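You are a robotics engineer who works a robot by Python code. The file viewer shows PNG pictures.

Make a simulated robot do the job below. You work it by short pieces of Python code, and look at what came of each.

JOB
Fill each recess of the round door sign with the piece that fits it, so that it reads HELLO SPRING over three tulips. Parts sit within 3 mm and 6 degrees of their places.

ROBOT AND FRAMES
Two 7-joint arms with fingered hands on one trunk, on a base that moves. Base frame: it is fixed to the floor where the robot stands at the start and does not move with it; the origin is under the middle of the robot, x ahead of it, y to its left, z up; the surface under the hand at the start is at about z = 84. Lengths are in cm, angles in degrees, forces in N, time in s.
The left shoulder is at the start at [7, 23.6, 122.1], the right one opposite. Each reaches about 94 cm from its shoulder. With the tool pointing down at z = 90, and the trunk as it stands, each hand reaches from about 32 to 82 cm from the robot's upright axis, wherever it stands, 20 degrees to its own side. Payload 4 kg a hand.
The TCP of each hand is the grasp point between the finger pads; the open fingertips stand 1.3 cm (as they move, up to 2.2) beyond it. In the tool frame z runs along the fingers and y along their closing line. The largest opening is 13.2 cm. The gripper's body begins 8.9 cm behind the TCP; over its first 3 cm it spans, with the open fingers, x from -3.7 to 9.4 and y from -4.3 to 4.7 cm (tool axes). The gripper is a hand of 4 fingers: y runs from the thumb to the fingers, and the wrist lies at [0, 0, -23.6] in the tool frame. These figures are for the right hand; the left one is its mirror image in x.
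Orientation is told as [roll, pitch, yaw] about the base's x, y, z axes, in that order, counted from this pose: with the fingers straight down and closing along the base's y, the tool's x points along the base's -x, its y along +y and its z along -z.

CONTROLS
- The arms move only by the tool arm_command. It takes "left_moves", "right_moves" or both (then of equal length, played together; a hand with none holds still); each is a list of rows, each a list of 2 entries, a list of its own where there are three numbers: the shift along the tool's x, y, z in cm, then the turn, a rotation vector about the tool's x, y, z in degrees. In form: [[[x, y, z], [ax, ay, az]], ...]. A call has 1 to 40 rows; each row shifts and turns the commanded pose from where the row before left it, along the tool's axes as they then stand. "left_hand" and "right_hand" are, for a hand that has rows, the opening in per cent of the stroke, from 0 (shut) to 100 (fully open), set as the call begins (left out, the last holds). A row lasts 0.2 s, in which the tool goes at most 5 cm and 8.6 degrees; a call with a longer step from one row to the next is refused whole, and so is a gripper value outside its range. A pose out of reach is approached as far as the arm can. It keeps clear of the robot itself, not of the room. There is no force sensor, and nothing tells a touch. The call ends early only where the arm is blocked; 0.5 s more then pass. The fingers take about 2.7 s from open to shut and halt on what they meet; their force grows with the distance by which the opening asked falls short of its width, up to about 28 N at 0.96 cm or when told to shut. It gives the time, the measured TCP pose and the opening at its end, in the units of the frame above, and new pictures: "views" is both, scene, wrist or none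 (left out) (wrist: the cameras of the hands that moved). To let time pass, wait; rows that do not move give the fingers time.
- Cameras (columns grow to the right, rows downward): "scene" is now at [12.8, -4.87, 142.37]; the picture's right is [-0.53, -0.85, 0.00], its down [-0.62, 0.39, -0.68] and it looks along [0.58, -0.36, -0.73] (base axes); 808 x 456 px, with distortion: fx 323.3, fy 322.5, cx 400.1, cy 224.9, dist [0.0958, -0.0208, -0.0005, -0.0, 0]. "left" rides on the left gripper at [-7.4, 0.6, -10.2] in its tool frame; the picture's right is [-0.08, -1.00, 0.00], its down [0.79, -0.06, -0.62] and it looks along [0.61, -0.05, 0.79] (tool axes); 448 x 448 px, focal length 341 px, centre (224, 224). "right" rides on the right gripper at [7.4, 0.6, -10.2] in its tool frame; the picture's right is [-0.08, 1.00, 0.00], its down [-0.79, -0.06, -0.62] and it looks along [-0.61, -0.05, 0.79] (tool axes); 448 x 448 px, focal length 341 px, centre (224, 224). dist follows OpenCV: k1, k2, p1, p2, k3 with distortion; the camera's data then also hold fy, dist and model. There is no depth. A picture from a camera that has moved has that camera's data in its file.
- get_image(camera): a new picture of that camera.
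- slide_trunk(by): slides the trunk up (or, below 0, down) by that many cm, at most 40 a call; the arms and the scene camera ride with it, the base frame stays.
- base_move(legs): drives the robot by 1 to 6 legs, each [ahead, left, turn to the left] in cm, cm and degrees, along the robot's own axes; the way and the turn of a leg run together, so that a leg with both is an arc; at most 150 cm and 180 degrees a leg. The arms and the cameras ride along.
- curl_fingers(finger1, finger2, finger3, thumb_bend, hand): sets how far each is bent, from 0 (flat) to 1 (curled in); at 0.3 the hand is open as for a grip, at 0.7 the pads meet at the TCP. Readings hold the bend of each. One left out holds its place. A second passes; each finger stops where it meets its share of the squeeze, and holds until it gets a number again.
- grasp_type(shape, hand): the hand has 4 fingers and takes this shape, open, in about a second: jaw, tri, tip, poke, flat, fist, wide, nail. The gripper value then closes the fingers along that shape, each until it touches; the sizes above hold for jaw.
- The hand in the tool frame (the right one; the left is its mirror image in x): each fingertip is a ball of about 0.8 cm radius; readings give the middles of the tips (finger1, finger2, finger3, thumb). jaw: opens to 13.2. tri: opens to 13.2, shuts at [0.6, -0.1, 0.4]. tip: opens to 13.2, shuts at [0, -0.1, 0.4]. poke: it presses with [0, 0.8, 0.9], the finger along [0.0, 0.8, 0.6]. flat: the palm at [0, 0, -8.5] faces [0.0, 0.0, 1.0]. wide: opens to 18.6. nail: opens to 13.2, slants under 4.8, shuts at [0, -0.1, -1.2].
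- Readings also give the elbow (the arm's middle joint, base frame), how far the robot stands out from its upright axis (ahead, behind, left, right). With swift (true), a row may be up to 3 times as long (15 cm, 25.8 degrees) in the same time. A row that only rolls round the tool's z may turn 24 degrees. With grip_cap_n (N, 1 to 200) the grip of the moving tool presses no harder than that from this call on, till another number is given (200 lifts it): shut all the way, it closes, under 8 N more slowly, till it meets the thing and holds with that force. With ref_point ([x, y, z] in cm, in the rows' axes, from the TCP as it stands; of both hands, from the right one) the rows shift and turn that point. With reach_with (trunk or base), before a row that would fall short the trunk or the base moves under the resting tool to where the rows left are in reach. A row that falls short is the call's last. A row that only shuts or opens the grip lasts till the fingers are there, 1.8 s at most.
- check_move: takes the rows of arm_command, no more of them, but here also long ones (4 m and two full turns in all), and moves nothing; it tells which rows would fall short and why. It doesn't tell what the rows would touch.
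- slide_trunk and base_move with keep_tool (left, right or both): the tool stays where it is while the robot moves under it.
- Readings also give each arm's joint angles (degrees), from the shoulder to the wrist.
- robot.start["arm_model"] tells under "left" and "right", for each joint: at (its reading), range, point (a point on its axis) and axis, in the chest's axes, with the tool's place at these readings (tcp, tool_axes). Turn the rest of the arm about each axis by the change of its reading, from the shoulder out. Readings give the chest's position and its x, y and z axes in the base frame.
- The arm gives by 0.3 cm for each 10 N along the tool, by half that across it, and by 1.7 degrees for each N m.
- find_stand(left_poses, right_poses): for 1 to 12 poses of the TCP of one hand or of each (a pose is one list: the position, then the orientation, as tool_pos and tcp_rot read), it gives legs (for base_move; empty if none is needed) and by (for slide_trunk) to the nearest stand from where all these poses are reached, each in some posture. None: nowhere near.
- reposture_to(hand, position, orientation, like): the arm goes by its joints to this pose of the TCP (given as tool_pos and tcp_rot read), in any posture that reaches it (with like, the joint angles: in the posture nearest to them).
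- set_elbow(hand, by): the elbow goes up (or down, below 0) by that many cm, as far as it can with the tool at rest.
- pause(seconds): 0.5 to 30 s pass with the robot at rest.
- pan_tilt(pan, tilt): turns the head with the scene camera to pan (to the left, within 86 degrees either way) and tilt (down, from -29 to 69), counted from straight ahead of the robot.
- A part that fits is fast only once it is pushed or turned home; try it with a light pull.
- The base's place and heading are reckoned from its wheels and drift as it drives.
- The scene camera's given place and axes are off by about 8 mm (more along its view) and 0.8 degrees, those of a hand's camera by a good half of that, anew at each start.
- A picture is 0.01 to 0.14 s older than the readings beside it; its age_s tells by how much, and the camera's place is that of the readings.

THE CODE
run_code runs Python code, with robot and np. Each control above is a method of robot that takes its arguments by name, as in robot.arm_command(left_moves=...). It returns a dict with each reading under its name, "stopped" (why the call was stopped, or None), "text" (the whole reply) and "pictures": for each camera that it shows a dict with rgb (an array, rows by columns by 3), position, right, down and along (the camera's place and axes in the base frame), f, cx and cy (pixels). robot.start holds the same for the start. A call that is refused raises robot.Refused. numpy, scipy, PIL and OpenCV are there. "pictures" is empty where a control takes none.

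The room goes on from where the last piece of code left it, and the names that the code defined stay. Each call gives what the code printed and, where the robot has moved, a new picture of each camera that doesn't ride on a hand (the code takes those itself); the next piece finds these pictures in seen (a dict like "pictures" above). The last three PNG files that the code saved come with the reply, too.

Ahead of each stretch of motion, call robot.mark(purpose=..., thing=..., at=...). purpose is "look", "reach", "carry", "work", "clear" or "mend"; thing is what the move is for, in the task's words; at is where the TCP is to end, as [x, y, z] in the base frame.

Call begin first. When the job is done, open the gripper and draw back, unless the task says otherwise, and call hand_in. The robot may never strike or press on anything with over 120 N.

Request:
begin()

```text
The code runs in /workdir/runs/start0.
time_s: 0.0
left_tool_pos: [48.6, -0.19, 110.09]
left_tcp_rot: [0.0, 0.1, 0.0]
left_width: 13.16
left_shape: jaw
left_bend: [0.3, 0.3, 0.3, 0.3]
left_fingertips: [[-2.35, 7.41, 0.5], [0.0, 7.4, 0.43], [2.22, 7.43, 0.51], [-0.03, -7.6, 0.35]]
left_joint angles: [124.3, 10.1, -100.4, 94.0, -83.7, 33.3, -97.4]
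left_elbow: [36.14, 26.37, 141.31]
right_tool_pos: [44.17, -53.64, 114.75]
right_tcp_rot: [0.1, 0.0, -0.1]
right_width: 13.22
right_shape: jaw
right_bend: [0.3, 0.3, 0.3, 0.3]
right_fingertips: [[2.37, 7.43, 0.54], [0.06, 7.44, 0.5], [-2.27, 7.5, 0.55], [0.02, -7.46, 0.36]]
right_joint angles: [-11.3, 132.5, 8.9, 89.9, -83.7, 41.4, 10.1]
right_elbow: [14.94, -48.92, 144.75]
trunk travel left (down, up): [-70.0, 24.0]
robot x, y, heading: [0.07, 0.0, -0.0]
stands out: [58.6, 28.8, 32.7, 62.3]
chest position: [0.39, -0.15, 121.98]
chest axes: [[1.0, 0.0, -0.0031], [0.0, 1.0, 0.0017], [0.0031, -0.0017, 1.0]]
head pan, tilt: [-32.2, 46.9]
at 0 s; pictures: scene
```

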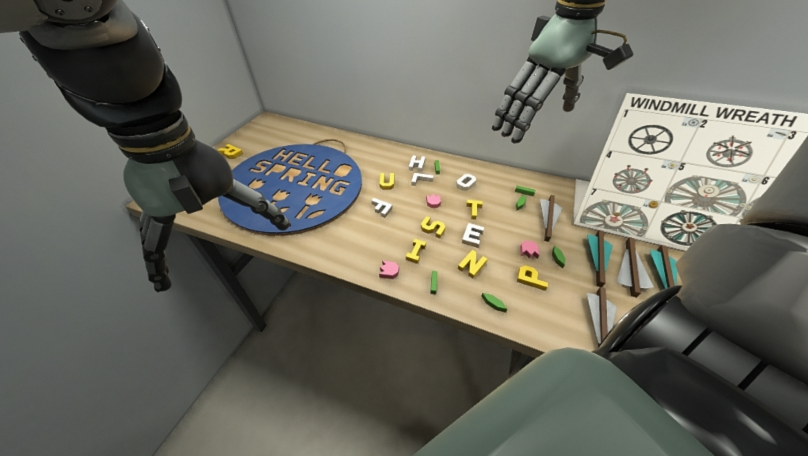

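```python
import json, pickle
from PIL import Image
print(robot.start.keys())
print(robot.start['arm_model'])
for c in ['scene','left','right']:
    r=robot.get_image(camera=c)
    p=r['pictures'][c]
    print(c,{k:v for k,v in p.items() if k!='rgb'})
    im=Image.fromarray(p['rgb'])
    im=im.resize((im.width*2,im.height*2),Image.LANCZOS)
    im.save(c+'0.png')
print(r['text'])
```

```text
dict_keys(['stopped', 'text', 'time_s', 'left_tool_pos', 'left_tcp_rot', 'left_width', 'left_shape', 'left_bend', 'left_fingertips', 'left_joint angles', 'left_elbow', 'right_tool_pos', 'right_tcp_rot', 'right_width', 'right_shape', 'right_bend', 'right_fingertips', 'right_joint angles', 'right_elbow', 'trunk travel left (down, up)', 'robot x, y, heading', 'stands out', 'chest position', 'chest axes', 'head pan, tilt', 'pictures', 'arm_model'])
{'left': {'at': [124.33, 10.12, -100.45, 94.02, -83.67, 33.26, -97.36], 'range': [[-66.0, 170.0], [-23.0, 147.0], [-147.0, 147.0], [2.0, 144.0], [-84.0, 84.0], [-115.0, 115.0], [-172.0, 172.0]], 'point': [[6.62, 16.43, 0.02], [6.62, 23.76, 0.01], [15.07, 25.6, 5.82], [35.56, 26.86, 19.22], [43.42, -0.21, 18.47], [47.72, 0.33, 11.92], [47.75, 0.31, 6.42]], 'axis': [[0.0, -1.0, 0.0017], [-0.5666, 0.0014, 0.824], [-0.8112, -0.1767, -0.5575], [0.531, 0.1771, -0.8287], [-0.8263, -0.1085, -0.5526], [-0.1281, 0.9918, -0.0031], [-0.0053, 0.0024, 1.0]], 'slides': [False, False, False, False, False, False, False], 'tcp': [47.85, 0.27, -11.71], 'tool_axes': [[-1.0, 0.0, -0.0053], [0.0, 1.0, -0.0024], [0.0053, -0.0024, -1.0]]}, 'right': {'at': [-11.26, 132.46, 8.88, 89.89, -83.73, 41.39, 10.09], 'range': [[-66.0, 170.0], [-23.0, 147.0], [-147.0, 147.0], [2.0, 144.0], [-84.0, 84.0], [-115.0, 115.0], [-172.0, 172.0]], 'point': [[6.62, -16.02, 0.08], [6.62,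 -23.34, 0.09], [7.97, -31.02, 7.01], [14.23, -48.6, 22.9], [42.42, -48.04, 22.83], [43.36, -53.17, 16.96], [43.39, -53.18, 11.46]], 'axis': [[0.0, -1.0, 0.0017], [-0.9814, 0.0003, 0.1921], [0.1297, -0.7367, 0.6637], [-0.0115, 0.6682, 0.7439], [0.1277, -0.7369, 0.6639], [0.9845, 0.1751, 0.0049], [0.0055, -0.0027, -1.0]], 'slides': [False, False, False, False, False, False, False], 'tcp': [43.49, -53.23, -6.67], 'tool_axes': [[-1.0, 0.0001, -0.0055], [0.0001, 1.0, -0.0027], [0.0055, -0.0027, -1.0]]}}
scene {'position': array([ 12.8 ,  -4.87, 142.37]), 'right': array([-5.329e-01, -8.462e-01,  2.000e-04]), 'down': array([-0.6196,  0.3901, -0.6811]), 'along': array([ 0.5762, -0.3631, -0.7322]), 'f': 323.3, 'cx': 400.1, 'cy': 224.9, 'fy': 322.5, 'dist': array([ 0.0958, -0.0208, -0.0005, -0.    ,  0.    ]), 'model': 'radial', 'age_s': 0.046}
left {'position': array([ 55.91,   0.5 , 120.24]), 'right': array([ 0.0776, -0.997 , -0.0033]), 'down': array([-0.7837, -0.063 ,  0.618 ]), 'along': array([-0.6164, -0.0454, -0.7862]), 'f': 341.4, 'cx': 224.0, 'cy': 224.0, 'age_s': 0.05}
right {'position': array([ 36.86, -53.07, 125.03]), 'right': array([ 7.72e-02,  9.97e-01, -7.00e-04]), 'down': array([ 0.7846, -0.0603,  0.6172]), 'along': array([ 0.6153, -0.0482, -0.7869]), 'f': 341.4, 'cx': 224.0, 'cy': 224.0, 'age_s': 0.018}
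taken
at 0 s; pictures: scene0.png, left0.png, right0.png
```

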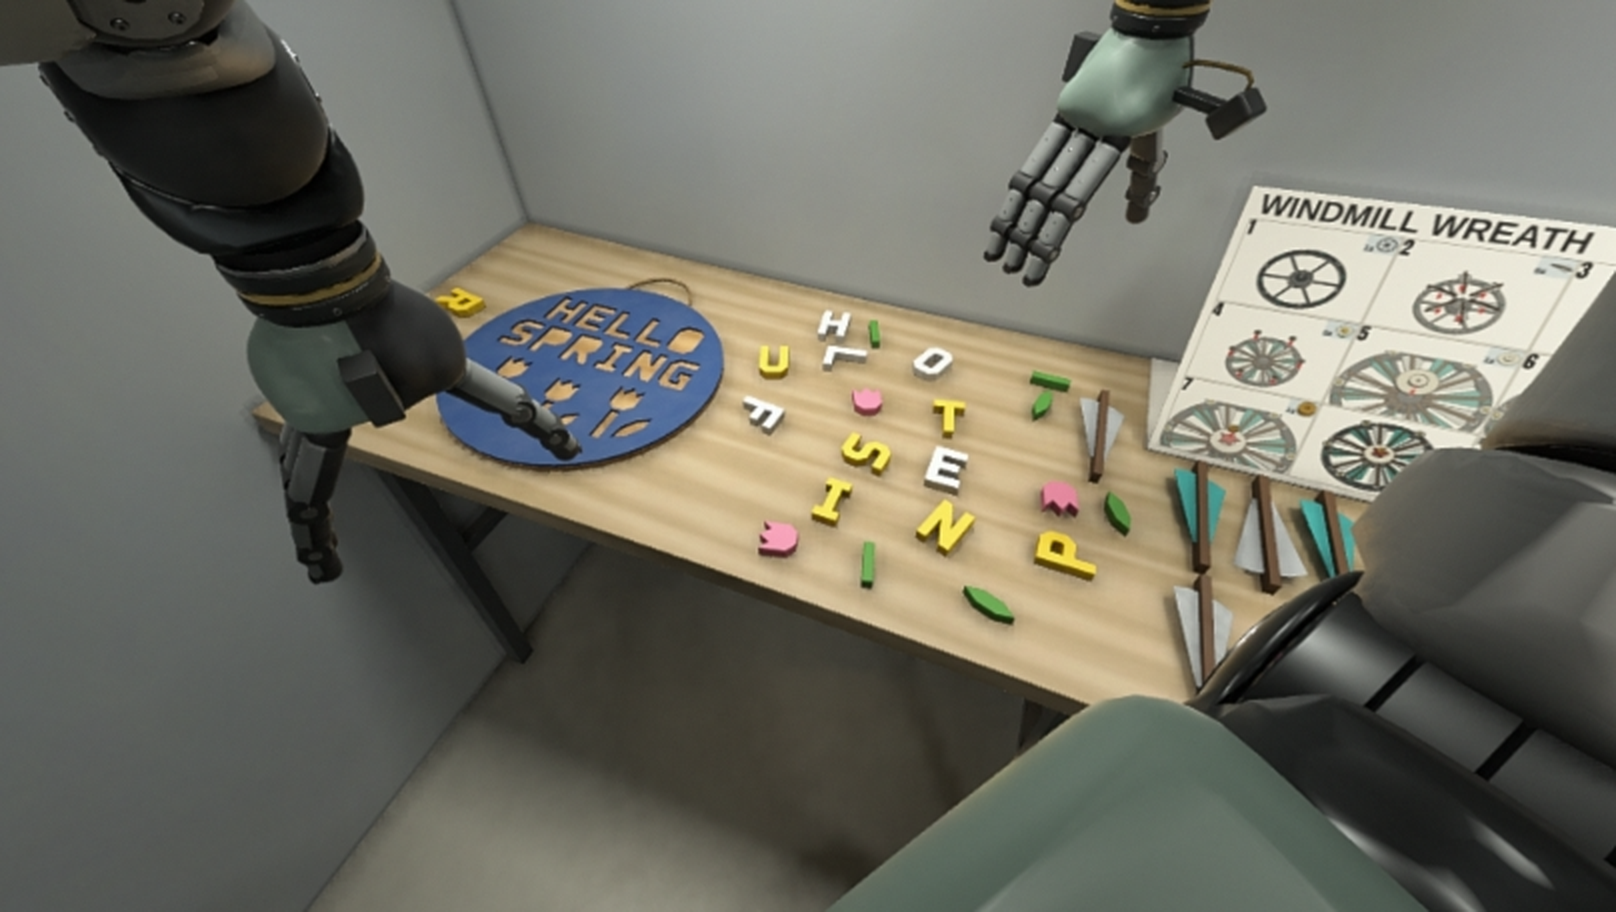

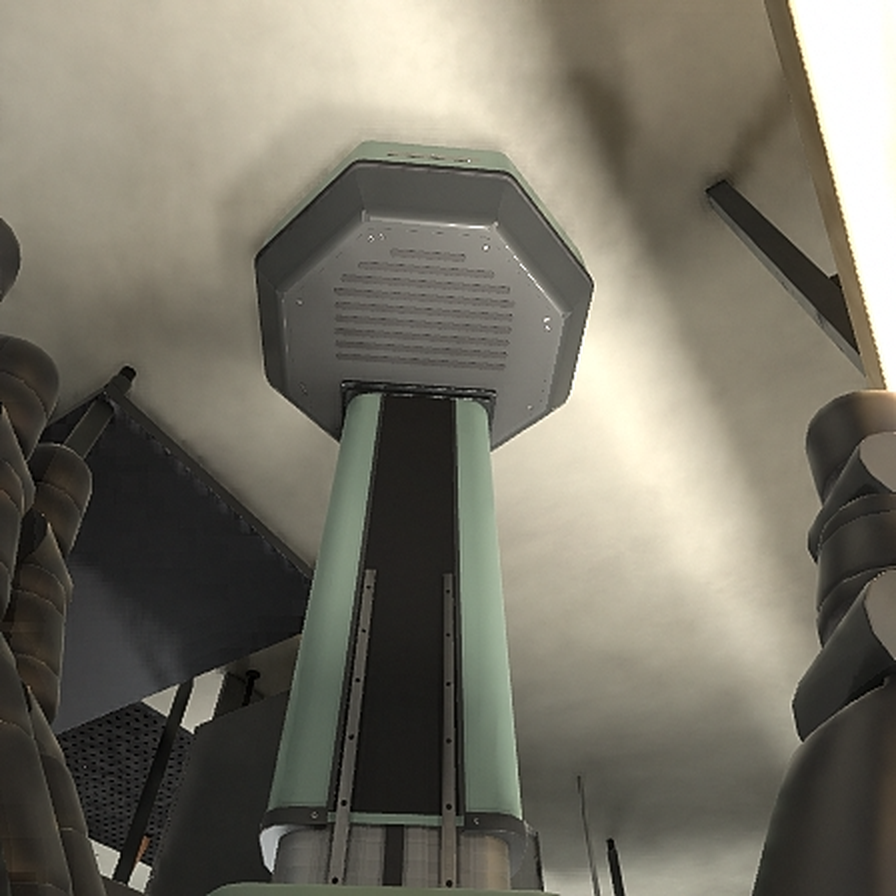

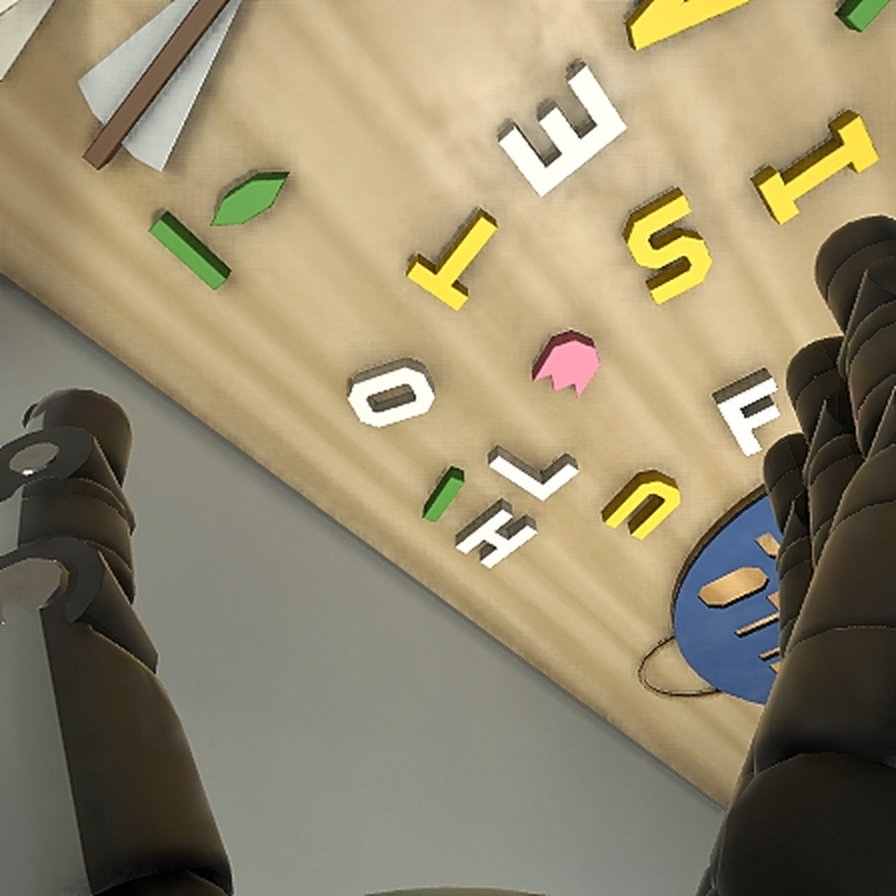

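```python
import cv2
from scipy.spatial.transform import Rotation as Rot
def campars(p):
    R=np.array([p['right'],p['down'],p['along']],float)
    # orthonormalise
    U,_,Vt=np.linalg.svd(R); R=U@Vt
    K=np.array([[p['f'],0,p['cx']],[0,p.get('fy',p['f']),p['cy']],[0,0,1.]])
    d=np.array(p.get('dist',np.zeros(5)),float)
    return R,np.array(p['position'],float),K,d
def proj(p,P):
    R,t,K,d=campars(p)
    P=np.asarray(P,float); sh=P.shape[:-1]
    Q=(P.reshape(-1,3)-t)@R.T
    x=Q[:,0]/Q[:,2]; y=Q[:,1]/Q[:,2]
    r2=x*x+y*y
    k=1+d[0]*r2+d[1]*r2*r2+d[4]*r2**3
    xd=x*k+2*d[2]*x*y+d[3]*(r2+2*x*x); yd=y*k+d[2]*(r2+2*y*y)+2*d[3]*x*y
    uv=np.stack([K[0,0]*xd+K[0,2],K[1,1]*yd+K[1,2]],-1)
    uv[(Q[:,2]<=0.1)|(r2>3.5)]=-1e4
    return uv.reshape(sh+(2,))
def ray(p,uv):
    R,t,K,d=campars(p)
    uv=np.asarray(uv,float).reshape(-1,1,2)
    n=cv2.undistortPointsIter(uv,K,d,None,None,(3,50,1e-9)).reshape(-1,2)
    D=np.c_[n,np.ones(len(n))]@R
    return t,D
def back(p,uv,z):
    t,D=ray(p,uv)
    return t+D*((z-t[2])/D[:,2])[:,None]
def ortho(p,o,ex,ey,w,h,z,s=20,interp=cv2.INTER_CUBIC):
    # image: columns along ex, rows along -ey ; o is centre
    o=np.array(o,float);ex=np.array(ex,float);ey=np.array(ey,float)
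    W=int(w*s);H=int(h*s)
    a=(np.arange(W)-W/2+.5)/s; b=-(np.arange(H)-H/2+.5)/s
    A,B=np.meshgrid(a,b)
    P=np.stack([o[0]+A*ex[0]+B*ey[0],o[1]+A*ex[1]+B*ey[1],np.full_like(A,z)],-1)
    uv=proj(p,P).astype(np.float32)
    return cv2.remap(p['rgb'],uv[...,0],uv[...,1],interp)
S0=robot.get_image(camera='scene')['pictures']['scene']
R0=robot.get_image(camera='right')['pictures']['right']
print(back(S0,[[264,112],[126,207],[540,354],[575,180],[290,188]],84))
im=ortho(S0,[55,-35],[0,-1],[1,0],150,130,84,s=8)
Image.fromarray(im).save('o.png')
im=ortho(R0,[55,-35],[0,-1],[1,0],150,130,84,s=8)
Image.fromarray(im).save('o2.png')
```

```text
[[130.27886356 -22.25850038  84.        ]
 [ 99.72752183  20.04707907  84.        ]
 [ 19.29104436 -38.06624837  84.        ]
 [ 47.40826849 -83.49030478  84.        ]
 [ 86.34240401 -15.77221585  84.        ]]
at 0 s; pictures: o.png, o2.png
```

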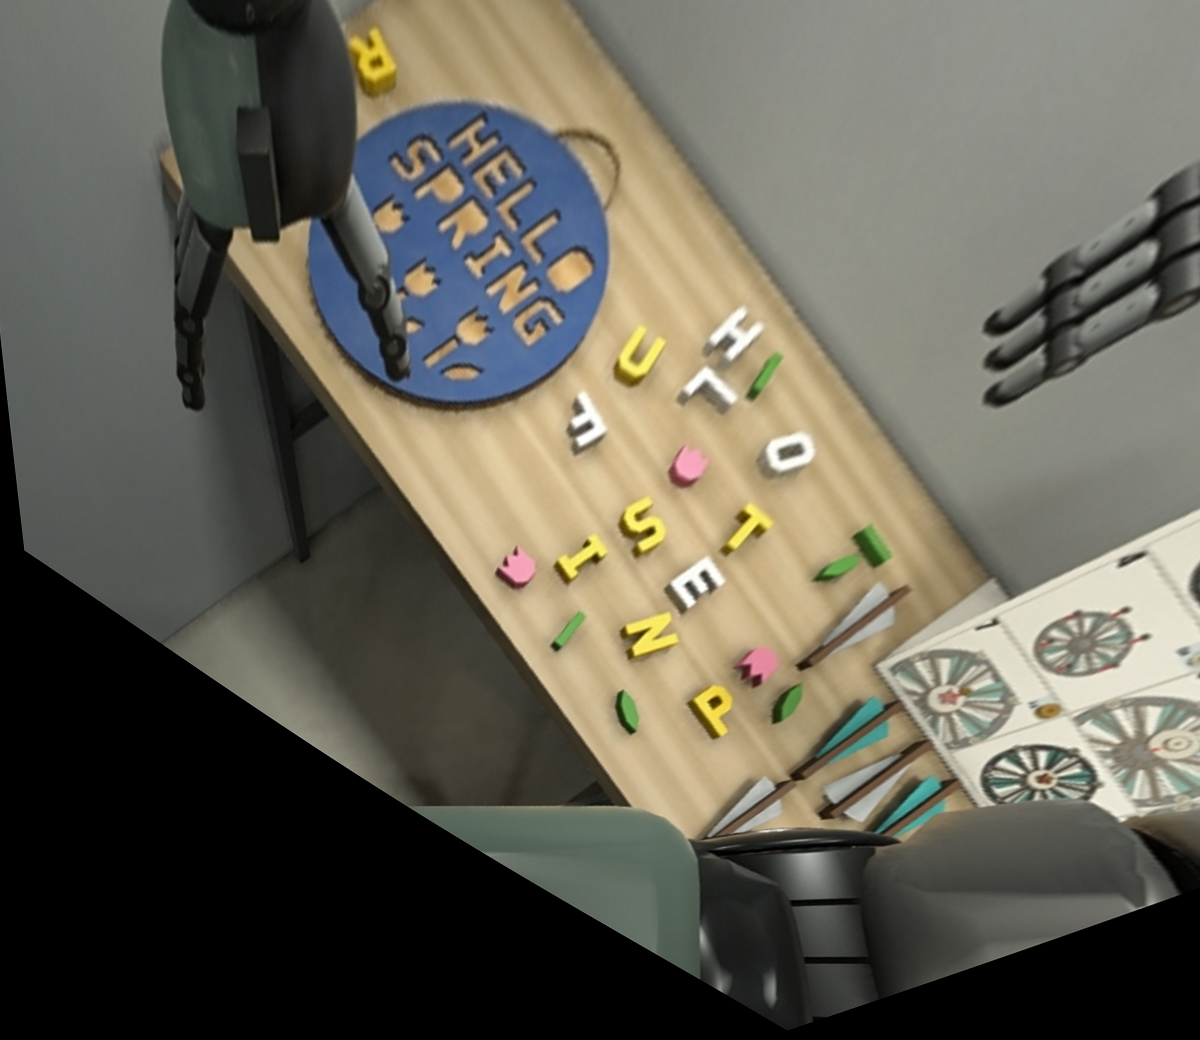

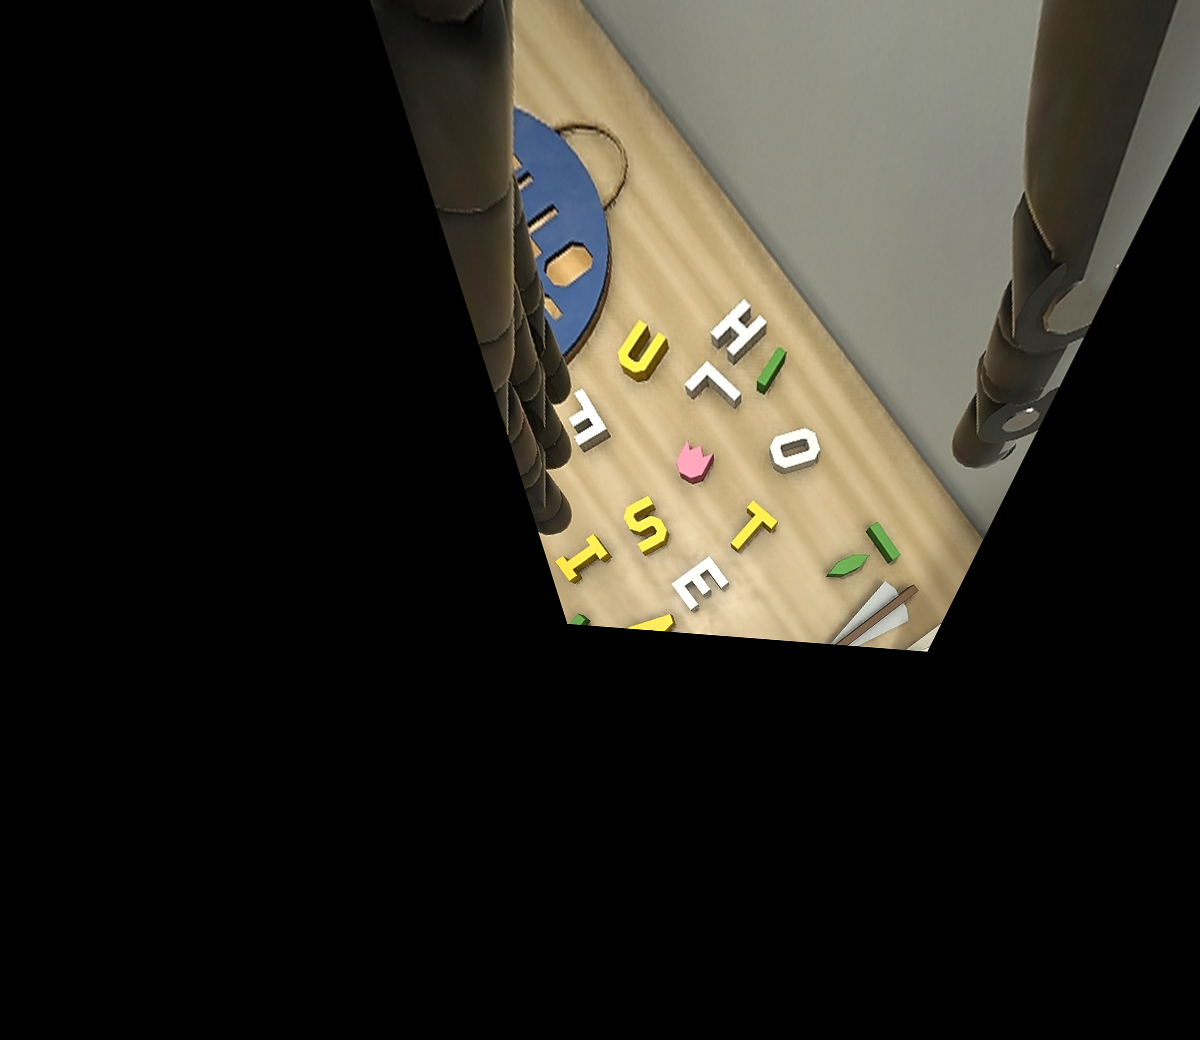

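```python
L0=robot.get_image(camera='left')['pictures']['left']
th=np.radians(35.8)
U=np.array([np.cos(th),np.sin(th),0]);V=np.array([np.sin(th),-np.cos(th),0])
def uvz(P): P=np.atleast_2d(P); return np.round(np.c_[P@U,P@V,P[:,2]],1)
print('wall floor',uvz(back(S0,np.array([[505,662],[305,910],[585,545],[525,660]])/2,0)))
print('left cam',uvz(back(L0,np.array([[128,372],[712,190],[255,260],[593,285],[360,145],[505,155],[252,675]])/2,0)))
print('table',uvz(back(S0,np.array([[528,224],[252,410],[1080,705],[1150,357],[600,537]])/2,84)))
im=ortho(L0,[0,0],[0,-1],[1,0],300,300,0,s=3)
Image.fromarray(im).save('o.png')
im=ortho(S0,[50,0],[0,-1],[1,0],300,300,0,s=3)
Image.fromarray(im).save('o2.png')
```

```text
wall floor [[94.3 48.5  0. ]
 [95.7  0.8  0. ]
 [96.5 81.5  0. ]
 [90.5 50.4  0. ]]
left cam [[  16.4  -63.3    0. ]
 [ -10.1   51.2    0. ]
 [  21.2  -24.7    0. ]
 [ -15.7   26.5    0. ]
 [  27.4    3.6    0. ]
 [  13.5   23.4    0. ]
 [ -78.9 -113.8    0. ]]
table [[ 92.6  94.3  84. ]
 [ 93.2  42.6  84. ]
 [ -6.6  42.4  84. ]
 [-10.4  96.1  84. ]
 [ 43.1  41.6  84. ]]
at 0 s; pictures: o.png, o2.png
```

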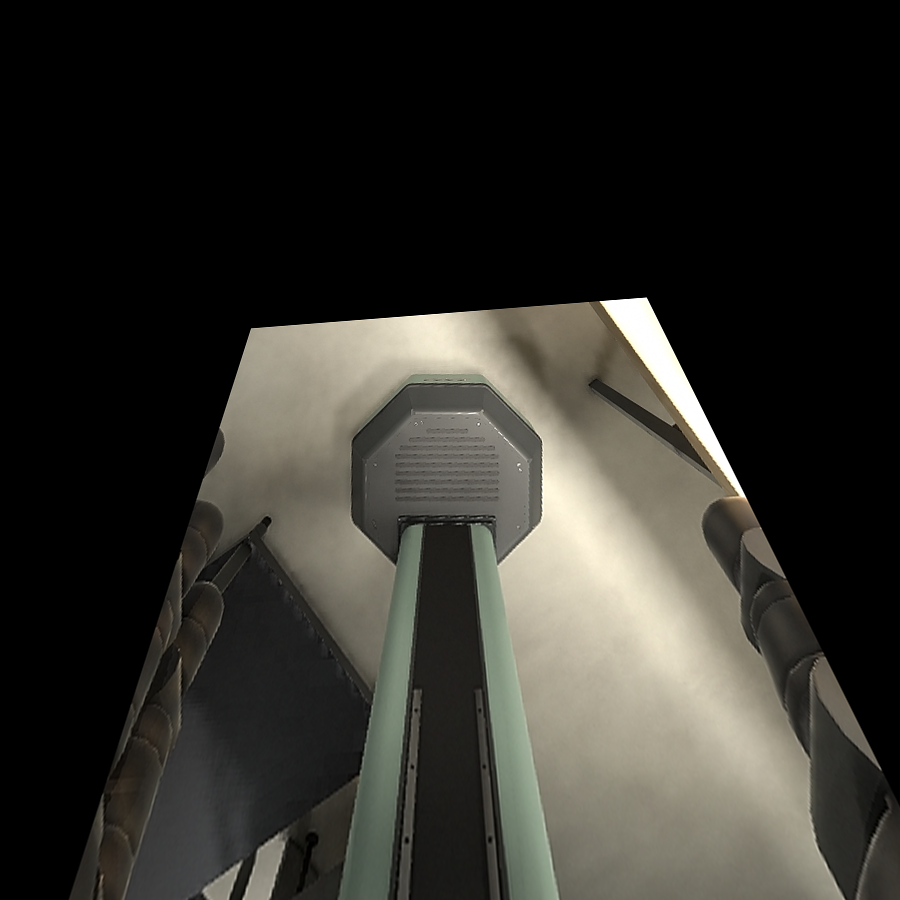

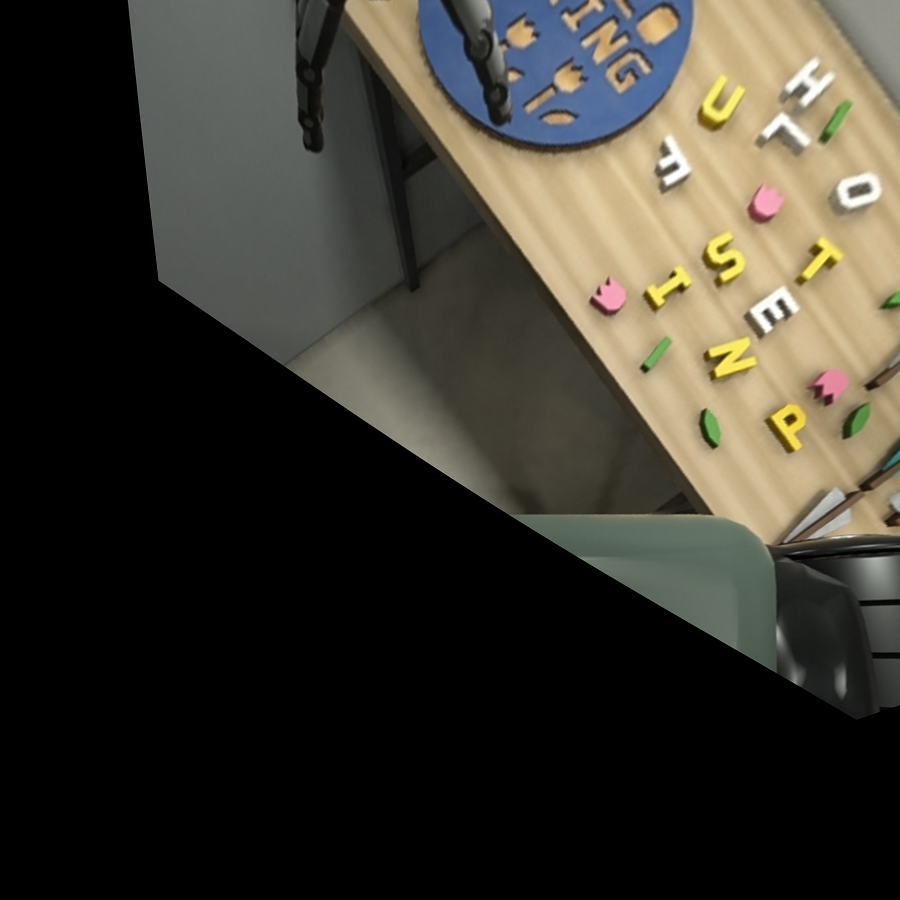

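```python
AM=robot.start['arm_model']
def fk(hand,q):
    m=AM[hand]; R=np.eye(3); t=np.zeros(3); pts=[];axs=[]
    for i in range(7):
        a=np.array(m['axis'][i]);a=a/np.linalg.norm(a); p=np.array(m['point'][i])
        pts.append(R@p+t);axs.append(R@a)
        Ri=Rot.from_rotvec(a*np.radians(q[i]-m['at'][i])).as_matrix()
        t=R@(p-Ri@p)+t; R=R@Ri
    return R@np.array(m['tcp'])+t, R@np.array(m['tool_axes']).T, np.array(pts),np.array(axs)
RD=np.diag([-1.,1,-1])
def Rrpy(rpy): return Rot.from_euler('xyz',rpy,degrees=True).as_matrix()@RD
def rpyR(R): return Rot.from_matrix(R@RD).as_euler('xyz',degrees=True)
def ik(hand,p,R,q0,n=150,marg=2):
    rg=np.array(AM[hand]['range']); q=np.array(q0,float); lo=rg[:,0]+marg;hi=rg[:,1]-marg
    q=np.clip(q,lo,hi)
    for it in range(n):
        pp,RR,pts,axs=fk(hand,q)
        e=np.r_[p-pp,25*Rot.from_matrix(R@RR.T).as_rotvec()]
        if np.linalg.norm(e)<0.02: break
        J=np.r_[np.cross(axs,pp-pts).T,25*axs.T]
        act=np.ones(7)
        for k in range(3):
            Ja=J*act
            dq=np.degrees(Ja.T@np.linalg.solve(Ja@Ja.T+2*np.eye(6),e))
            bad=((q<=lo+1e-6)&(dq<0))|((q>=hi-1e-6)&(dq>0))
            if not bad.any(): break
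            act[bad]=0
        m=np.abs(dq).max()
        if m>12: dq*=12/m
        q=np.clip(q+dq,lo,hi)
    return q,np.linalg.norm(e),pts[3]
print(fk('right',AM['right']['at'])[:2])
# test: chest frame, ahead/left, yaw range
for (ax,ly) in [(32,10),(35,22),(55,27),(67,-40),(68,-12),(30,-42),(46,-53),(28,-20),(45,5)]:
    s=''
    for yaw in range(-180,180,20):
        q0=np.array(AM['right']['at']); q0[6]=np.clip(10-yaw,-170,170)
        q,e,el=ik('right',np.array([ax,ly,85.5-122]),Rrpy([0,0,yaw]),q0)
        s+='%4d'%q[6] if e<0.1 else '   x'
    print(ax,ly,s,np.round(q),np.round(el))
```

```text
(array([ 43.49, -53.23,  -6.67]), array([[-1.0e+00,  1.0e-04,  5.5e-03],
       [ 1.0e-04,  1.0e+00, -2.7e-03],
       [-5.5e-03, -2.7e-03, -1.0e+00]]))
32 10    x   x   x   x   x   x   x   x   x   x   x   x   x   x   x   x   x   x [-64. 145.  59. 142. -41.  -8. -57.] [ 34. -41.  12.]
35 22    x   x   x   x   x   x   x   x   x   x   x   x   x   x   x   x   x   x [-64. 145.  55. 132. -26.   5. -69.] [ 34. -41.  12.]
55 27    x   x   x   x   x   x   x   x   x   x   x   x   x   x   x   x   x   x [-64. 145.  53. 118. -20.   7. -79.] [ 34. -41.  12.]
67 -40    x   x   x   x   x   x   x   x   x   x   x   x   x   x   x   x   x   x [ -64.  145.   25.   76.  -38.   28. -115.] [ 34. -42.  10.]
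68 -12    x   x   x   x   x   x   x   x   x   x   x   x   x   x   x   x   x   x [-64. 145.  44.  98. -39.  12. -96.] [ 34. -41.  11.]
30 -42    x   x   x 159 139 119  99  79  59  39  19   0 -20 -40 -60 -80-100-120 [   7.   99.  -26.  134.  -70.   -6. -120.] [  9. -58.   5.]
46 -53    x   x 165 145 125 105  85  65  45  25   5 -14 -34 -54 -74 -94-114-134 [ -47.  120.   13.   94.  -52.   17. -134.] [ 22. -53.  10.]
28 -20    x   x   x   x   x   x   x   x   x   x   x   x   x   x   x   x   x   x [-64. 145.  42. 142. -53.  -6. -66.] [ 34. -42.  11.]
45 5    x   x   x   x   x   x   x   x   x   x   x   x   x   x   x   x   x   x [-64. 145.  52. 123. -37.   8. -77.] [ 34. -41.  12.]
at 0 s; pictures: none, as the robot has not moved
```

```python
rng=np.random.default_rng(0)
def ikall(hand,p,R,N=30):
    rg=np.array(AM[hand]['range']);out=[]
    for i in range(N):
        q0=rng.uniform(rg[:,0],rg[:,1])
        q,e,el=ik(hand,p,R,q0,n=80)
        if e<0.1: out.append((q,el,np.minimum(q-rg[:,0],rg[:,1]-q)[:6].min()))
    out.sort(key=lambda x:-x[2]); return out
for dz in [0,12,22]:
  print('dz',dz)
  for (ax,ly) in [(32,10),(35,22),(55,27),(67,-40),(68,-12),(30,-42),(46,-53),(28,-20),(45,5)]:
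    o=ikall('right',np.array([ax,ly,85.5-122-dz]),Rrpy([0,0,0]),N=16)
    print(ax,ly,len(o),[(np.round(a).astype(int).tolist(),np.round(b).astype(int).tolist(),round(c)) for a,b,c in o[:2]])
```

```text
dz 0
32 10 0 []
35 22 0 []
55 27 0 []
67 -40 6 [([97, 27, -132, 44, -65, 32, 21], [39, -37, 2], 15), ([94, 3, 124, 41, 70, 28, 132], [41, -28, 1], 14)]
68 -12 8 [([46, -8, -8, 62, 2, -109, -81], [34, -18, -21], 6), ([46, -7, -9, 62, 4, -109, -82], [34, -18, -21], 6)]
30 -42 10 [([4, 101, -23, 134, -68, -5, 40], [9, -58, 5], 10), ([106, -11, 117, 134, 62, -4, 62], [40, -20, 9], 10)]
46 -53 6 [([-59, 110, 38, 92, -67, 10, 19], [20, -55, 5], 7), ([89, -2, 98, 88, 82, -1, 93], [41, -25, -1], 2)]
28 -20 0 []
45 5 2 [([97, 2, -109, 95, -71, 6, 92], [41, -22, 4], 13), ([91, 4, -100, 93, -80, 0, 89], [41, -23, 0], 4)]
dz 12
32 10 7 [([74, -7, -107, 96, -76, -17, 103], [39, -16, -10], 8), ([4, -5, -52, 103, -1, -110, -37], [11, -18, -34], 5)]
35 22 3 [([16, -21, -60, 77, 18, -103, -45], [17, -8, -30], 2), ([16, -21, -61, 77, 18, -103, -45], [17, -8, -30], 2)]
55 27 0 []
67 -40 8 [([61, 6, 23, 19, 58, -70, -162], [38, -28, -14], 17), ([77, 16, -134, 16, -59, 39, 16], [39, -31, -10], 13)]
68 -12 9 [([77, -12, 132, 16, 60, 37, 161], [40, -19, -9], 11), ([77, -12, 132, 16, 60, 37, 161], [40, -19, -9], 11)]
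30 -42 7 [([64, 86, -100, 121, -59, -19, 30], [11, -58, -3], 23), ([-54, 113, 2, 123, -36, -13, 38], [20, -55, 6], 12)]
46 -53 11 [([81, 69, -111, 81, -61, 1, 13], [21, -55, -3], 23), ([63, 70, -85, 79, -68, -5, 8], [20, -55, -6], 16)]
28 -20 8 [([72, 48, -112, 133, -71, -32, 82], [31, -47, -9], 11), ([66, 49, -105, 132, -75, -33, 81], [29, -48, -11], 9)]
45 5 6 [([13, -9, -36, 91, 1, -107, -54], [17, -16, -32], 8), ([12, -12, -31, 91, -12, -107, -46], [16, -15, -32], 8)]
dz 22
32 10 7 [([2, -5, -47, 89, -21, -94, -22], [10, -18, -34], 18), ([4, -9, -39, 83, -58, -95, 8], [12, -16, -34], 14)]
35 22 5 [([16, -21, -53, 61, -17, -87, -17], [17, -9, -30], 2), ([16, -21, -53, 60, -19, -86, -15], [17, -9, -30], 2)]
55 27 0 []
67 -40 0 []
68 -12 0 []
30 -42 5 [([41, 76, -90, 107, -46, -22, 21], [14, -56, -8], 37), ([64, 75, -118, 107, -40, -20, 25], [17, -56, -6], 29)]
46 -53 14 [([67, 60, -111, 67, -48, 4, 11], [25, -52, -9], 36), ([19, 10, 30, 67, 48, -88, -169], [21, -31, -31], 27)]
28 -20 5 [([67, 42, -124, 117, -50, -36, 67], [31, -45, -12], 23), ([30, 48, -75, 115, -72, -47, 54], [20, -47, -21], 12)]
45 5 6 [([62, 0, -101, 65, -68, -21, 64], [37, -20, -17], 16), ([12, -9, -33, 77, -12, -92, -44], [16, -16, -33], 14)]
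at 0 s; pictures: none, as the robot has not moved
```

```python
print(np.round(fk('left',[0,0,0,2,0,0,0])[2]),np.round(fk('left',[0,0,0,2,0,0,0])[1],2))
qL0=np.array(AM['left']['at'])
for qp in ([-30,14,0,90,0,-60,0],[-30,14,0,90,0,60,0],[-25,14,-10,85,-10,-55,-90],[-25,14,-10,85,-10,55,-90]):
    p,R,pts,_=fk('left',qp); print(qp,np.round(p+[0,0,122]),np.round(rpyR(R)),np.round(pts[3]+[0,0,122]),np.round(pts[5]+[0,0,122]))
qp=np.array([-25,14,-10,85,-10,-55,-90])
for s in np.linspace(0,1,11):
    p,R,pts,_=fk('left',qL0+(qp-qL0)*s); print(np.round(p+[0,0,122]),uvz(p+[0,0,122]),np.round(pts[3]+[0,0,122]))
```

```text
[[  7.  16.   0.]
 [  7.  24.   0.]
 [  7.  24. -10.]
 [ 10.  24. -35.]
 [  8.  24. -63.]
 [  8.  24. -71.]
 [  8.  24. -76.]] [[-0.    1.    0.04]
 [ 1.    0.   -0.  ]
 [-0.    0.04 -1.  ]]
[-30, 14, 0, 90, 0, -60, 0] [23. 38. 48.] [ -1.  12. -97.] [-7. 32. 91.] [22. 33. 71.]
[-30, 14, 0, 90, 0, 60, 0] [42. 28. 82.] [119.  12. -97.] [-7. 32. 91.] [22. 33. 71.]
[-25, 14, -10, 85, -10, -55, -90] [25. 27. 45.] [ -3.   2. 156.] [-5. 32. 90.] [23. 26. 68.]
[-25, 14, -10, 85, -10, 55, -90] [43. 17. 77.] [-173.   68.  -17.] [-5. 32. 90.] [23. 26. 68.]
[ 48.   0. 110.] [[ 39.   27.8 110.3]] [ 36.  27. 141.]
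[ 47.  -8. 105.] [[ 33.6  33.9 105.2]] [ 39.  27. 134.]
[ 46. -15. 103.] [[ 28.7  39.5 102.5]] [ 41.  27. 125.]
[ 47. -21. 101.] [[ 26.2  44.3 101.4]] [ 41.  28. 117.]
[ 50. -23. 100.] [[27.2 48.1 99.9]] [ 38.  28. 109.]
[ 55. -22.  96.] [[31.5 49.9 96.2]] [ 34.  28. 101.]
[ 59. -17.  89.] [[37.6 48.3 88.7]] [28. 29. 95.]
[60. -9. 77.] [[43.  42.1 77.5]] [21. 30. 91.]
[55.  2. 64.] [[45.3 30.4 64.3]] [12. 30. 88.]
[43. 14. 52.] [[42.8 13.5 52.3]] [ 4. 31. 88.]
[25. 27. 45.] [[35.4 -7.1 44.8]] [-5. 32. 90.]
at 0 s; pictures: none, as the robot has not moved
```

```python
from scipy.optimize import minimize
rgL=np.array(AM['left']['range'])
def cost(qp):
    p,R,pts,_=fk('left',qp); c=0
    off=np.array([0,0,122])
    for P,r in ((p,10),(pts[3],9),(pts[5],10)):
        c+=max(0,0.574*P[0]+0.819*P[1]+r-39)**2
    c+=max(0,33-p[1])**2+max(0,32-pts[5][1])**2+max(0,30-pts[3][1])**2+max(0,52-(p[2]+122))**2
    p0=fk('left',qL0)[0]
    for s in np.linspace(0.1,.9,9):
        pp,RR,pt,_=fk('left',qL0+(qp-qL0)*s)
        d=(p-p0)/np.linalg.norm(p-p0); e=(pp-p0)-d*((pp-p0)@d)
        c+=max(0,np.linalg.norm(e)-16)**2+max(0,p[2]-4-pp[2])**2
        c+=max(0,pp@V-28.5)**2*0.3
        c+=max(0,28-np.hypot(pp[0],pp[1]))**2
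    return c+1e-4*np.sum((qp-qL0)**2)
res=[]
for i in range(5):
    r=minimize(cost,np.array([-20,20,-30,80,-40,-30,-97])+rng.normal(0,25,7),bounds=[(a+8,b-8) for a,b in rgL],method='L-BFGS-B',options=dict(maxiter=60))
    p,R,pts,_=fk('left',r.x); res.append((r.fun,r.x))
    print(round(r.fun,1),np.round(r.x),np.round(p+[0,0,122]),np.round(rpyR(R)),np.round(pts[3]+[0,0,122]),np.round(pts[5]+[0,0,122]))
qp=min(res,key=lambda x:x[0])[1]
for s in np.linspace(0,1,11):
    p,R,pts,_=fk('left',qL0+(qp-qL0)*s); print(np.round(p+[0,0,122]),uvz(p+[0,0,122]),np.round(pts[3]+[0,0,122]),np.round(pts[5]+[0,0,122]))
```

```text
4.0 [-35.  35. -33.  38. -76. 107. -83.] [ 3. 33. 65.] [  86.   14. -121.] [-8. 42. 96.] [-17.  45.  67.]
64.0 [-54.  43.   9. 136. -76. -51. -97.] [10. 30. 69.] [ 3.  5. 71.] [-12.  48. 104.] [12. 32. 92.]
64.0 [-54.  43.   9. 136. -76. -51. -97.] [10. 30. 69.] [ 3.  5. 71.] [-12.  48. 104.] [12. 32. 92.]
3.9 [-34.  35. -35.  35. -76. 107. -96.] [ 3. 33. 64.] [  84.   27. -123.] [-8. 42. 96.] [-18.  45.  67.]
64.0 [-54.  43.   9. 136. -76. -51. -97.] [10. 30. 69.] [ 3.  5. 71.] [-12.  48. 104.] [12. 32. 92.]
[ 48.   0. 110.] [[ 39.   27.8 110.3]] [ 36.  27. 141.] [ 48.   0. 134.]
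[ 44.  -3. 105.] [[ 33.9  28.4 105.3]] [ 39.  28. 133.] [ 52.   2. 127.]
[ 41.  -6. 102.] [[ 30.   28.7 102.1]] [ 41.  30. 124.] [ 56.   4. 118.]
[40. -7. 99.] [[28.1 28.6 99.4]] [ 40.  31. 115.] [ 57.   7. 108.]
[39. -6. 96.] [[28.1 27.8 96. ]] [ 37.  33. 107.] [55. 11. 96.]
[39. -4. 91.] [[29.3 25.5 91.1]] [ 31.  34. 100.] [50. 16. 84.]
[37.  1. 85.] [[30.6 21.1 84.6]] [24. 36. 94.] [41. 21. 74.]
[33.  7. 77.] [[30.9 13.7 77.1]] [16. 37. 91.] [29. 27. 65.]
[26. 15. 70.] [[29.5  3.2 70.1]] [ 8. 39. 91.] [14. 33. 61.]
[15. 23. 65.] [[ 26.1 -10.1  65.3]] [-0. 40. 92.] [-2. 39. 61.]
[ 3. 33. 64.] [[ 21.4 -25.2  64.3]] [-8. 42. 96.] [-18.  45.  67.]
at 0 s; pictures: none, as the robot has not moved
```

```python
ST={'last':robot.start}
LOG=[]
def upd(r):
    if 'right_tool_pos' in r: ST['last']=r
    return r
def pose(hand='right',r=None):
    r=r or ST['last']
    return np.array(r[hand+'_tool_pos'],float),Rrpy(r[hand+'_tcp_rot'])
def rows_from(p0,R0,poses):
    rows=[];p,R=p0,R0
    for P,Q in poses:
        rows.append([(R.T@(P-p)).tolist(),Rot.from_matrix(R.T@Q).as_rotvec(degrees=True).tolist()])
        p,R=P,Q
    return rows
def smooth_path(keys,vmax=4.2,wmax=8.0,blend=3.0,amax=1.5,vend=None):
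    # keys: list of [x,y,z,yaw,(roll,pitch)] ; corners rounded, speed ramped
    K=np.array([list(k)+[0]*(6-len(k)) for k in keys],float)
    def dist(a,b): return max(np.linalg.norm((b-a)[:3]),np.linalg.norm((b-a)[3:])*vmax/wmax)
    pts=[K[0]]
    for i in range(1,len(K)-1):
        d0=dist(K[i-1],K[i]);d1=dist(K[i],K[i+1])
        a=K[i]+(K[i-1]-K[i])*min(0.45,blend/max(d0,1e-6)); b=K[i]+(K[i+1]-K[i])*min(0.45,blend/max(d1,1e-6))
        for s in np.linspace(0,1,12): pts.append((1-s)**2*a+2*s*(1-s)*K[i]+s*s*b)
    pts.append(K[-1]); pts=np.array(pts)
    S=np.r_[0,np.cumsum([dist(a,b) for a,b in zip(pts[:-1],pts[1:])])]
    L=S[-1]
    n=1
    while True:
        v=np.array([min(vmax,amax*(i+0.7),amax*(n-i-0.3)*0.8) for i in range(n)])
        if v.sum()>=L: break
        n+=1
    s=np.cumsum(v)/v.sum()*L
    out=np.stack([np.interp(s,S,pts[:,j]) for j in range(6)],1)
    return out
def toposes(A): return [(a[:3],Rrpy([a[4],a[5],a[3]])) for a in A]
p0,Rl=pose('left')
A=smooth_path([[*p0,0,0,0.1],[36,28,98,40],[10,36,72,80]],blend=15)
rowsL=rows_from(p0,Rl,toposes(A)); print(len(rowsL))
print(robot.check_move(left_moves=rowsL)['text'])
```

```text
20
left hand would fall short: row 10, 11, 12, 13, 14, 15, 16, 17, 18, 19 (row 10: joint 4, 5 at its end (1 is at the shoulder); short by 2.0 cm and 2.0 degrees; another posture of the arm reaches the last pose; with reach_with the robot looks for a place from which the rows are in reach)
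left fingertips at the last pose, as now bent (base frame): [[3.0, 39.8, 71.4], [2.6, 37.5, 71.4], [2.2, 35.2, 71.4], [17.4, 34.9, 71.5]]
at 0 s; pictures: scene
```

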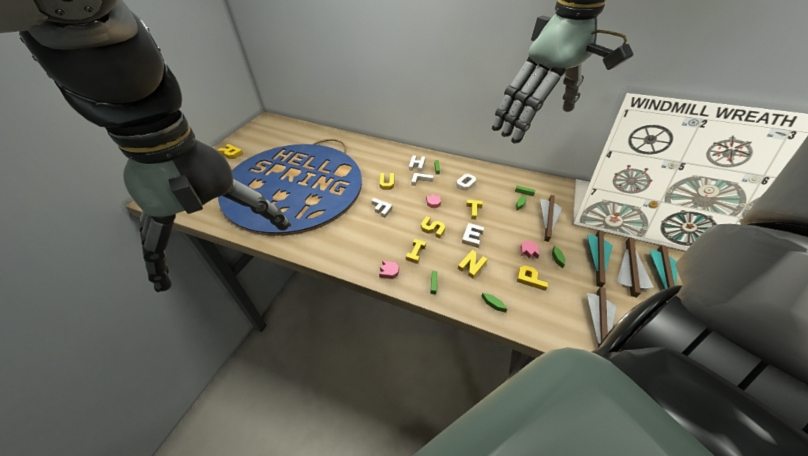

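```python
for qp in (np.array([-54,43,9,136,-76,-51,-97.]),np.array([-40,35,0,115,-70,-45,-97.]),np.array([-35,30,-10,100,-70,-20,-97.])):
  pe,Re,_,_=fk('left',qp); p0c=fk('left',qL0)[0]; d=(pe-p0c)/np.linalg.norm(pe-p0c)
  print(qp,np.round(rpyR(Re)))
  for s in np.linspace(0,1,9):
    p,R,pts,_=fk('left',qL0+(qp-qL0)*s); e=(p-p0c)-d*((p-p0c)@d)
    print(np.round(p+[0,0,122]),uvz(p+[0,0,122]),np.round(pts[3]+[0,0,122]),np.round(pts[5]+[0,0,122]),round(np.linalg.norm(e)))
```

```text
[-54.  43.   9. 136. -76. -51. -97.] [ 3.  6. 70.]
[ 48.   0. 110.] [[ 39.   27.8 110.3]] [ 36.  27. 141.] [ 48.   0. 134.] 0
[ 43.  -5. 102.] [[ 32.5  29.  101.9]] [ 40.  29. 129.] [ 47.   0. 125.] 9
[39. -8. 97.] [[27.2 29.4 96.6]] [ 40.  32. 117.] [ 46.   2. 117.] 15
[37. -9. 92.] [[24.7 28.8 92.4]] [ 35.  35. 106.] [ 43.   5. 110.] 18
[36. -7. 87.] [[24.8 26.3 87.2]] [27. 37. 97.] [ 40.  10. 103.] 19
[33. -1. 81.] [[26.1 20.4 80.5]] [16. 40. 93.] [35. 16. 97.] 19
[28.  7. 74.] [[26.9 10.3 73.6]] [ 5. 43. 93.] [27. 22. 92.] 16
[19. 18. 69.] [[26.4 -3.5 68.9]] [-5. 45. 97.] [19. 27. 91.] 10
[10. 30. 69.] [[ 25.3 -18.7  68.7]] [-12.  48. 105.] [12. 32. 92.] 0
[-40.  35.   0. 115. -70. -45. -97.] [ 7. 14. 88.]
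[ 48.   0. 110.] [[ 39.   27.8 110.3]] [ 36.  27. 141.] [ 48.   0. 134.] 0
[ 45.  -5. 103.] [[ 33.3  30.2 102.7]] [ 40.  29. 130.] [ 48.  -0. 126.] 8
[42. -9. 98.] [[28.6 31.8 97.5]] [ 41.  31. 119.] [ 48.   1. 118.] 14
[ 40. -11.  93.] [[26.3 32.4 93.1]] [ 37.  33. 108.] [ 47.   4. 111.] 18
[ 40. -10.  88.] [[26.5 31.1 87.6]] [30. 35. 99.] [ 44.   8. 103.] 19
[38. -5. 80.] [[28.  26.6 80. ]] [21. 37. 93.] [40. 13. 95.] 19
[34.  3. 71.] [[29.  17.5 71.2]] [10. 39. 91.] [34. 19. 89.] 17
[25. 13. 64.] [[28.2  3.7 63.6]] [-0. 41. 93.] [25. 25. 84.] 11
[13. 26. 60.] [[ 25.7 -13.8  59.8]] [-9. 44. 98.] [16. 32. 83.] 0
[-35.  30. -10. 100. -70. -20. -97.] [ 22.  40. 104.]
[ 48.   0. 110.] [[ 39.   27.8 110.3]] [ 36.  27. 141.] [ 48.   0. 134.] 0
[ 44.  -5. 103.] [[ 33.1  30.  102.8]] [ 40.  28. 131.] [ 49.  -0. 126.] 7
[41. -9. 97.] [[27.9 31.2 97.3]] [ 41.  30. 119.] [ 49.   0. 117.] 12
[ 38. -11.  93.] [[24.5 31.6 92.7]] [ 38.  31. 109.] [ 48.   3. 109.] 15
[ 36. -11.  87.] [[22.9 30.6 87.3]] [32. 33. 99.] [ 46.   6. 100.] 17
[34. -9. 80.] [[22.2 27.3 80.4]] [23. 35. 93.] [41. 10. 92.] 17
[29. -4. 72.] [[21.1 20.4 72.1]] [12. 37. 90.] [34. 16. 84.] 15
[20.  3. 64.] [[18.4  9.3 64. ]] [ 1. 39. 91.] [25. 22. 78.] 10
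[ 8. 13. 58.] [[13.7 -5.7 58.5]] [-8. 41. 95.] [13. 29. 75.] 0
at 0 s; pictures: none, as the robot has not moved
```

```python
qp=np.array([-50,40,7,130,-72,-50,-97.])
pe,Re,pts,_=fk('left',qp); pe=pe+np.array(robot.start['chest position']); print(pe,rpyR(Re),pts[3])
robot.mark(purpose='clear',thing='left arm, out of the way of the door sign and the wall',at=pe.tolist())
r=upd(robot.reposture_to(hand='left',position=pe.tolist(),orientation=rpyR(Re).tolist(),like=qp.tolist()))
print(r['text'])
S1=robot.get_image(camera='scene')['pictures']['scene']
Image.fromarray(ortho(S1,U*42+V*68,-U,V,110,60,84,s=13)).save('o.png')
```

```text
[12.02882111 29.20360878 65.93199012] [ 2.47230596  7.04934823 78.16650368] [-11.50837775  46.34722033 -19.42010353]
time_s: 7.2
left_tool_pos: [12.14, 29.12, 65.92]
left_tcp_rot: [2.5, 7.3, 78.1]
left_width: 13.16
left_shape: jaw
left_bend: [0.3, 0.3, 0.3, 0.3]
left_fingertips: [[-2.35, 7.41, 0.5], [0.0, 7.4, 0.43], [2.22, 7.43, 0.51], [-0.03, -7.6, 0.35]]
left_joint angles: [-50.1, 42.9, 5.3, 130.1, -69.3, -48.8, -96.4]
left_elbow: [-10.2, 47.34, 103.28]
right_tool_pos: [44.19, -53.51, 114.84]
right_tcp_rot: [0.2, 0.1, -0.1]
right_width: 13.22
right_shape: jaw
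right_bend: [0.3, 0.3, 0.3, 0.3]
right_fingertips: [[2.37, 7.43, 0.54], [0.06, 7.44, 0.5], [-2.27, 7.5, 0.55], [0.02, -7.46, 0.36]]
right_joint angles: [-11.9, 132.8, 8.9, 89.2, -83.6, 41.8, 9.7]
right_elbow: [15.19, -48.75, 144.76]
trunk travel left (down, up): [-70.0, 24.0]
robot x, y, heading: [0.07, 0.0, -0.0]
stands out: [48.7, 28.8, 55.6, 62.3]
chest position: [0.18, -0.14, 121.84]
chest axes: [[1.0, 0.0, -0.0011], [0.0, 1.0, 0.0004], [0.0011, -0.0004, 1.0]]
head pan, tilt: [-32.2, 46.9]
at 7 s; pictures: scene, o.png
```

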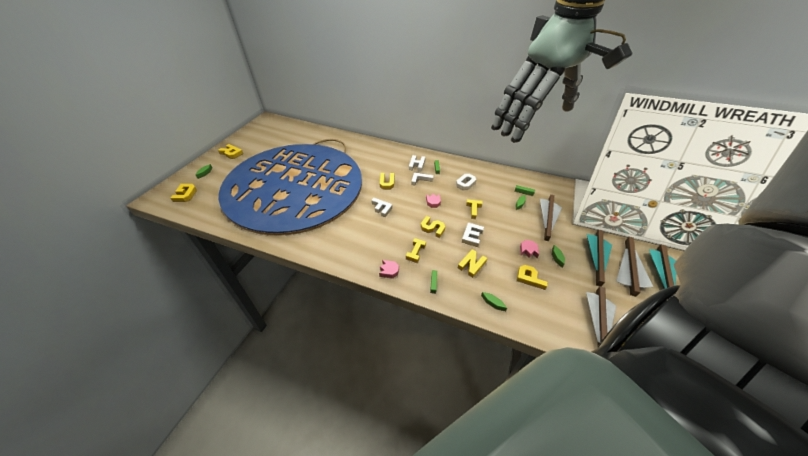

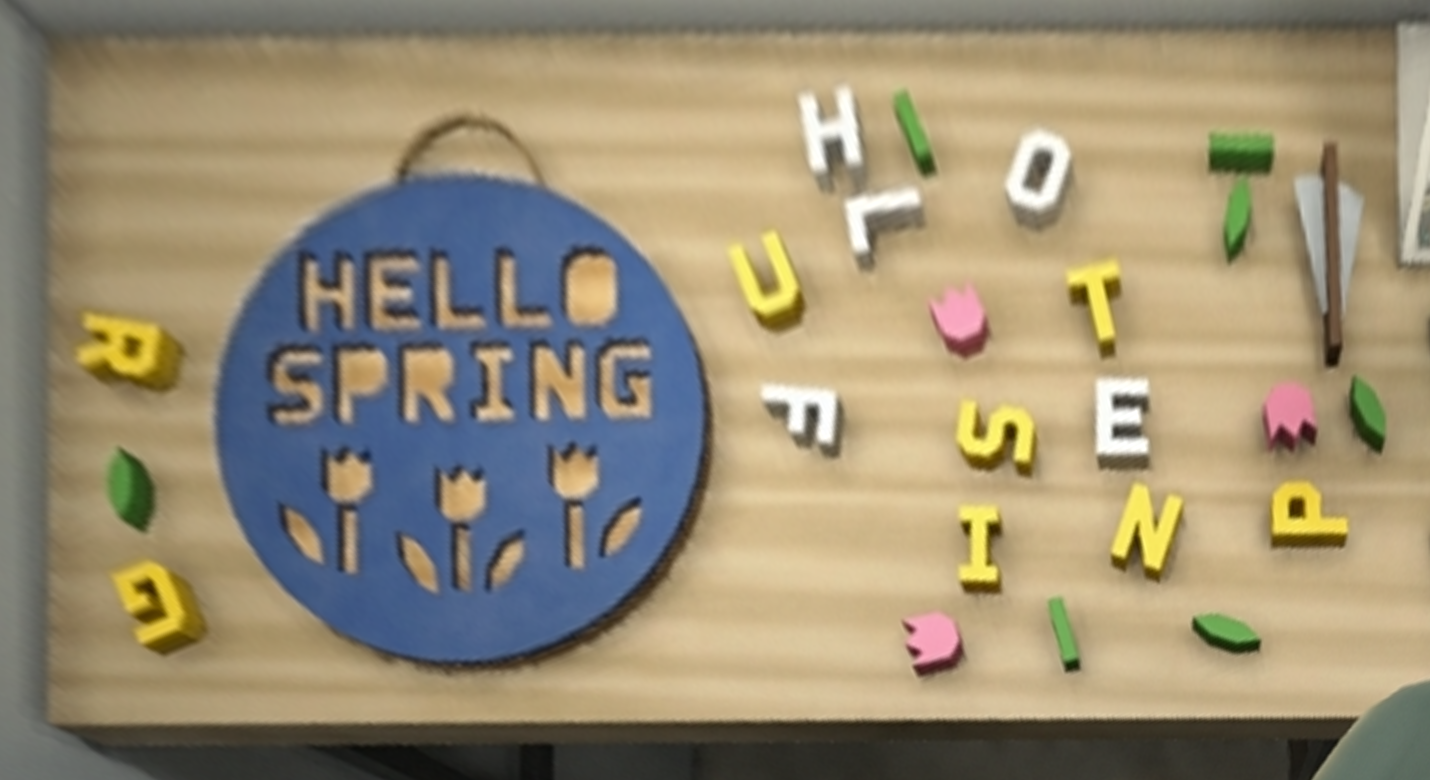

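```python
robot.mark(purpose='look',thing='second letter L',at=pose()[0].tolist())
r=upd(robot.pan_tilt(pan=-84,tilt=42))
S2=r['pictures']['scene']
Image.fromarray(S2['rgb']).resize((1616,912),Image.LANCZOS).save('o.png')
```

```text
at 9 s; pictures: scene, o.png
```

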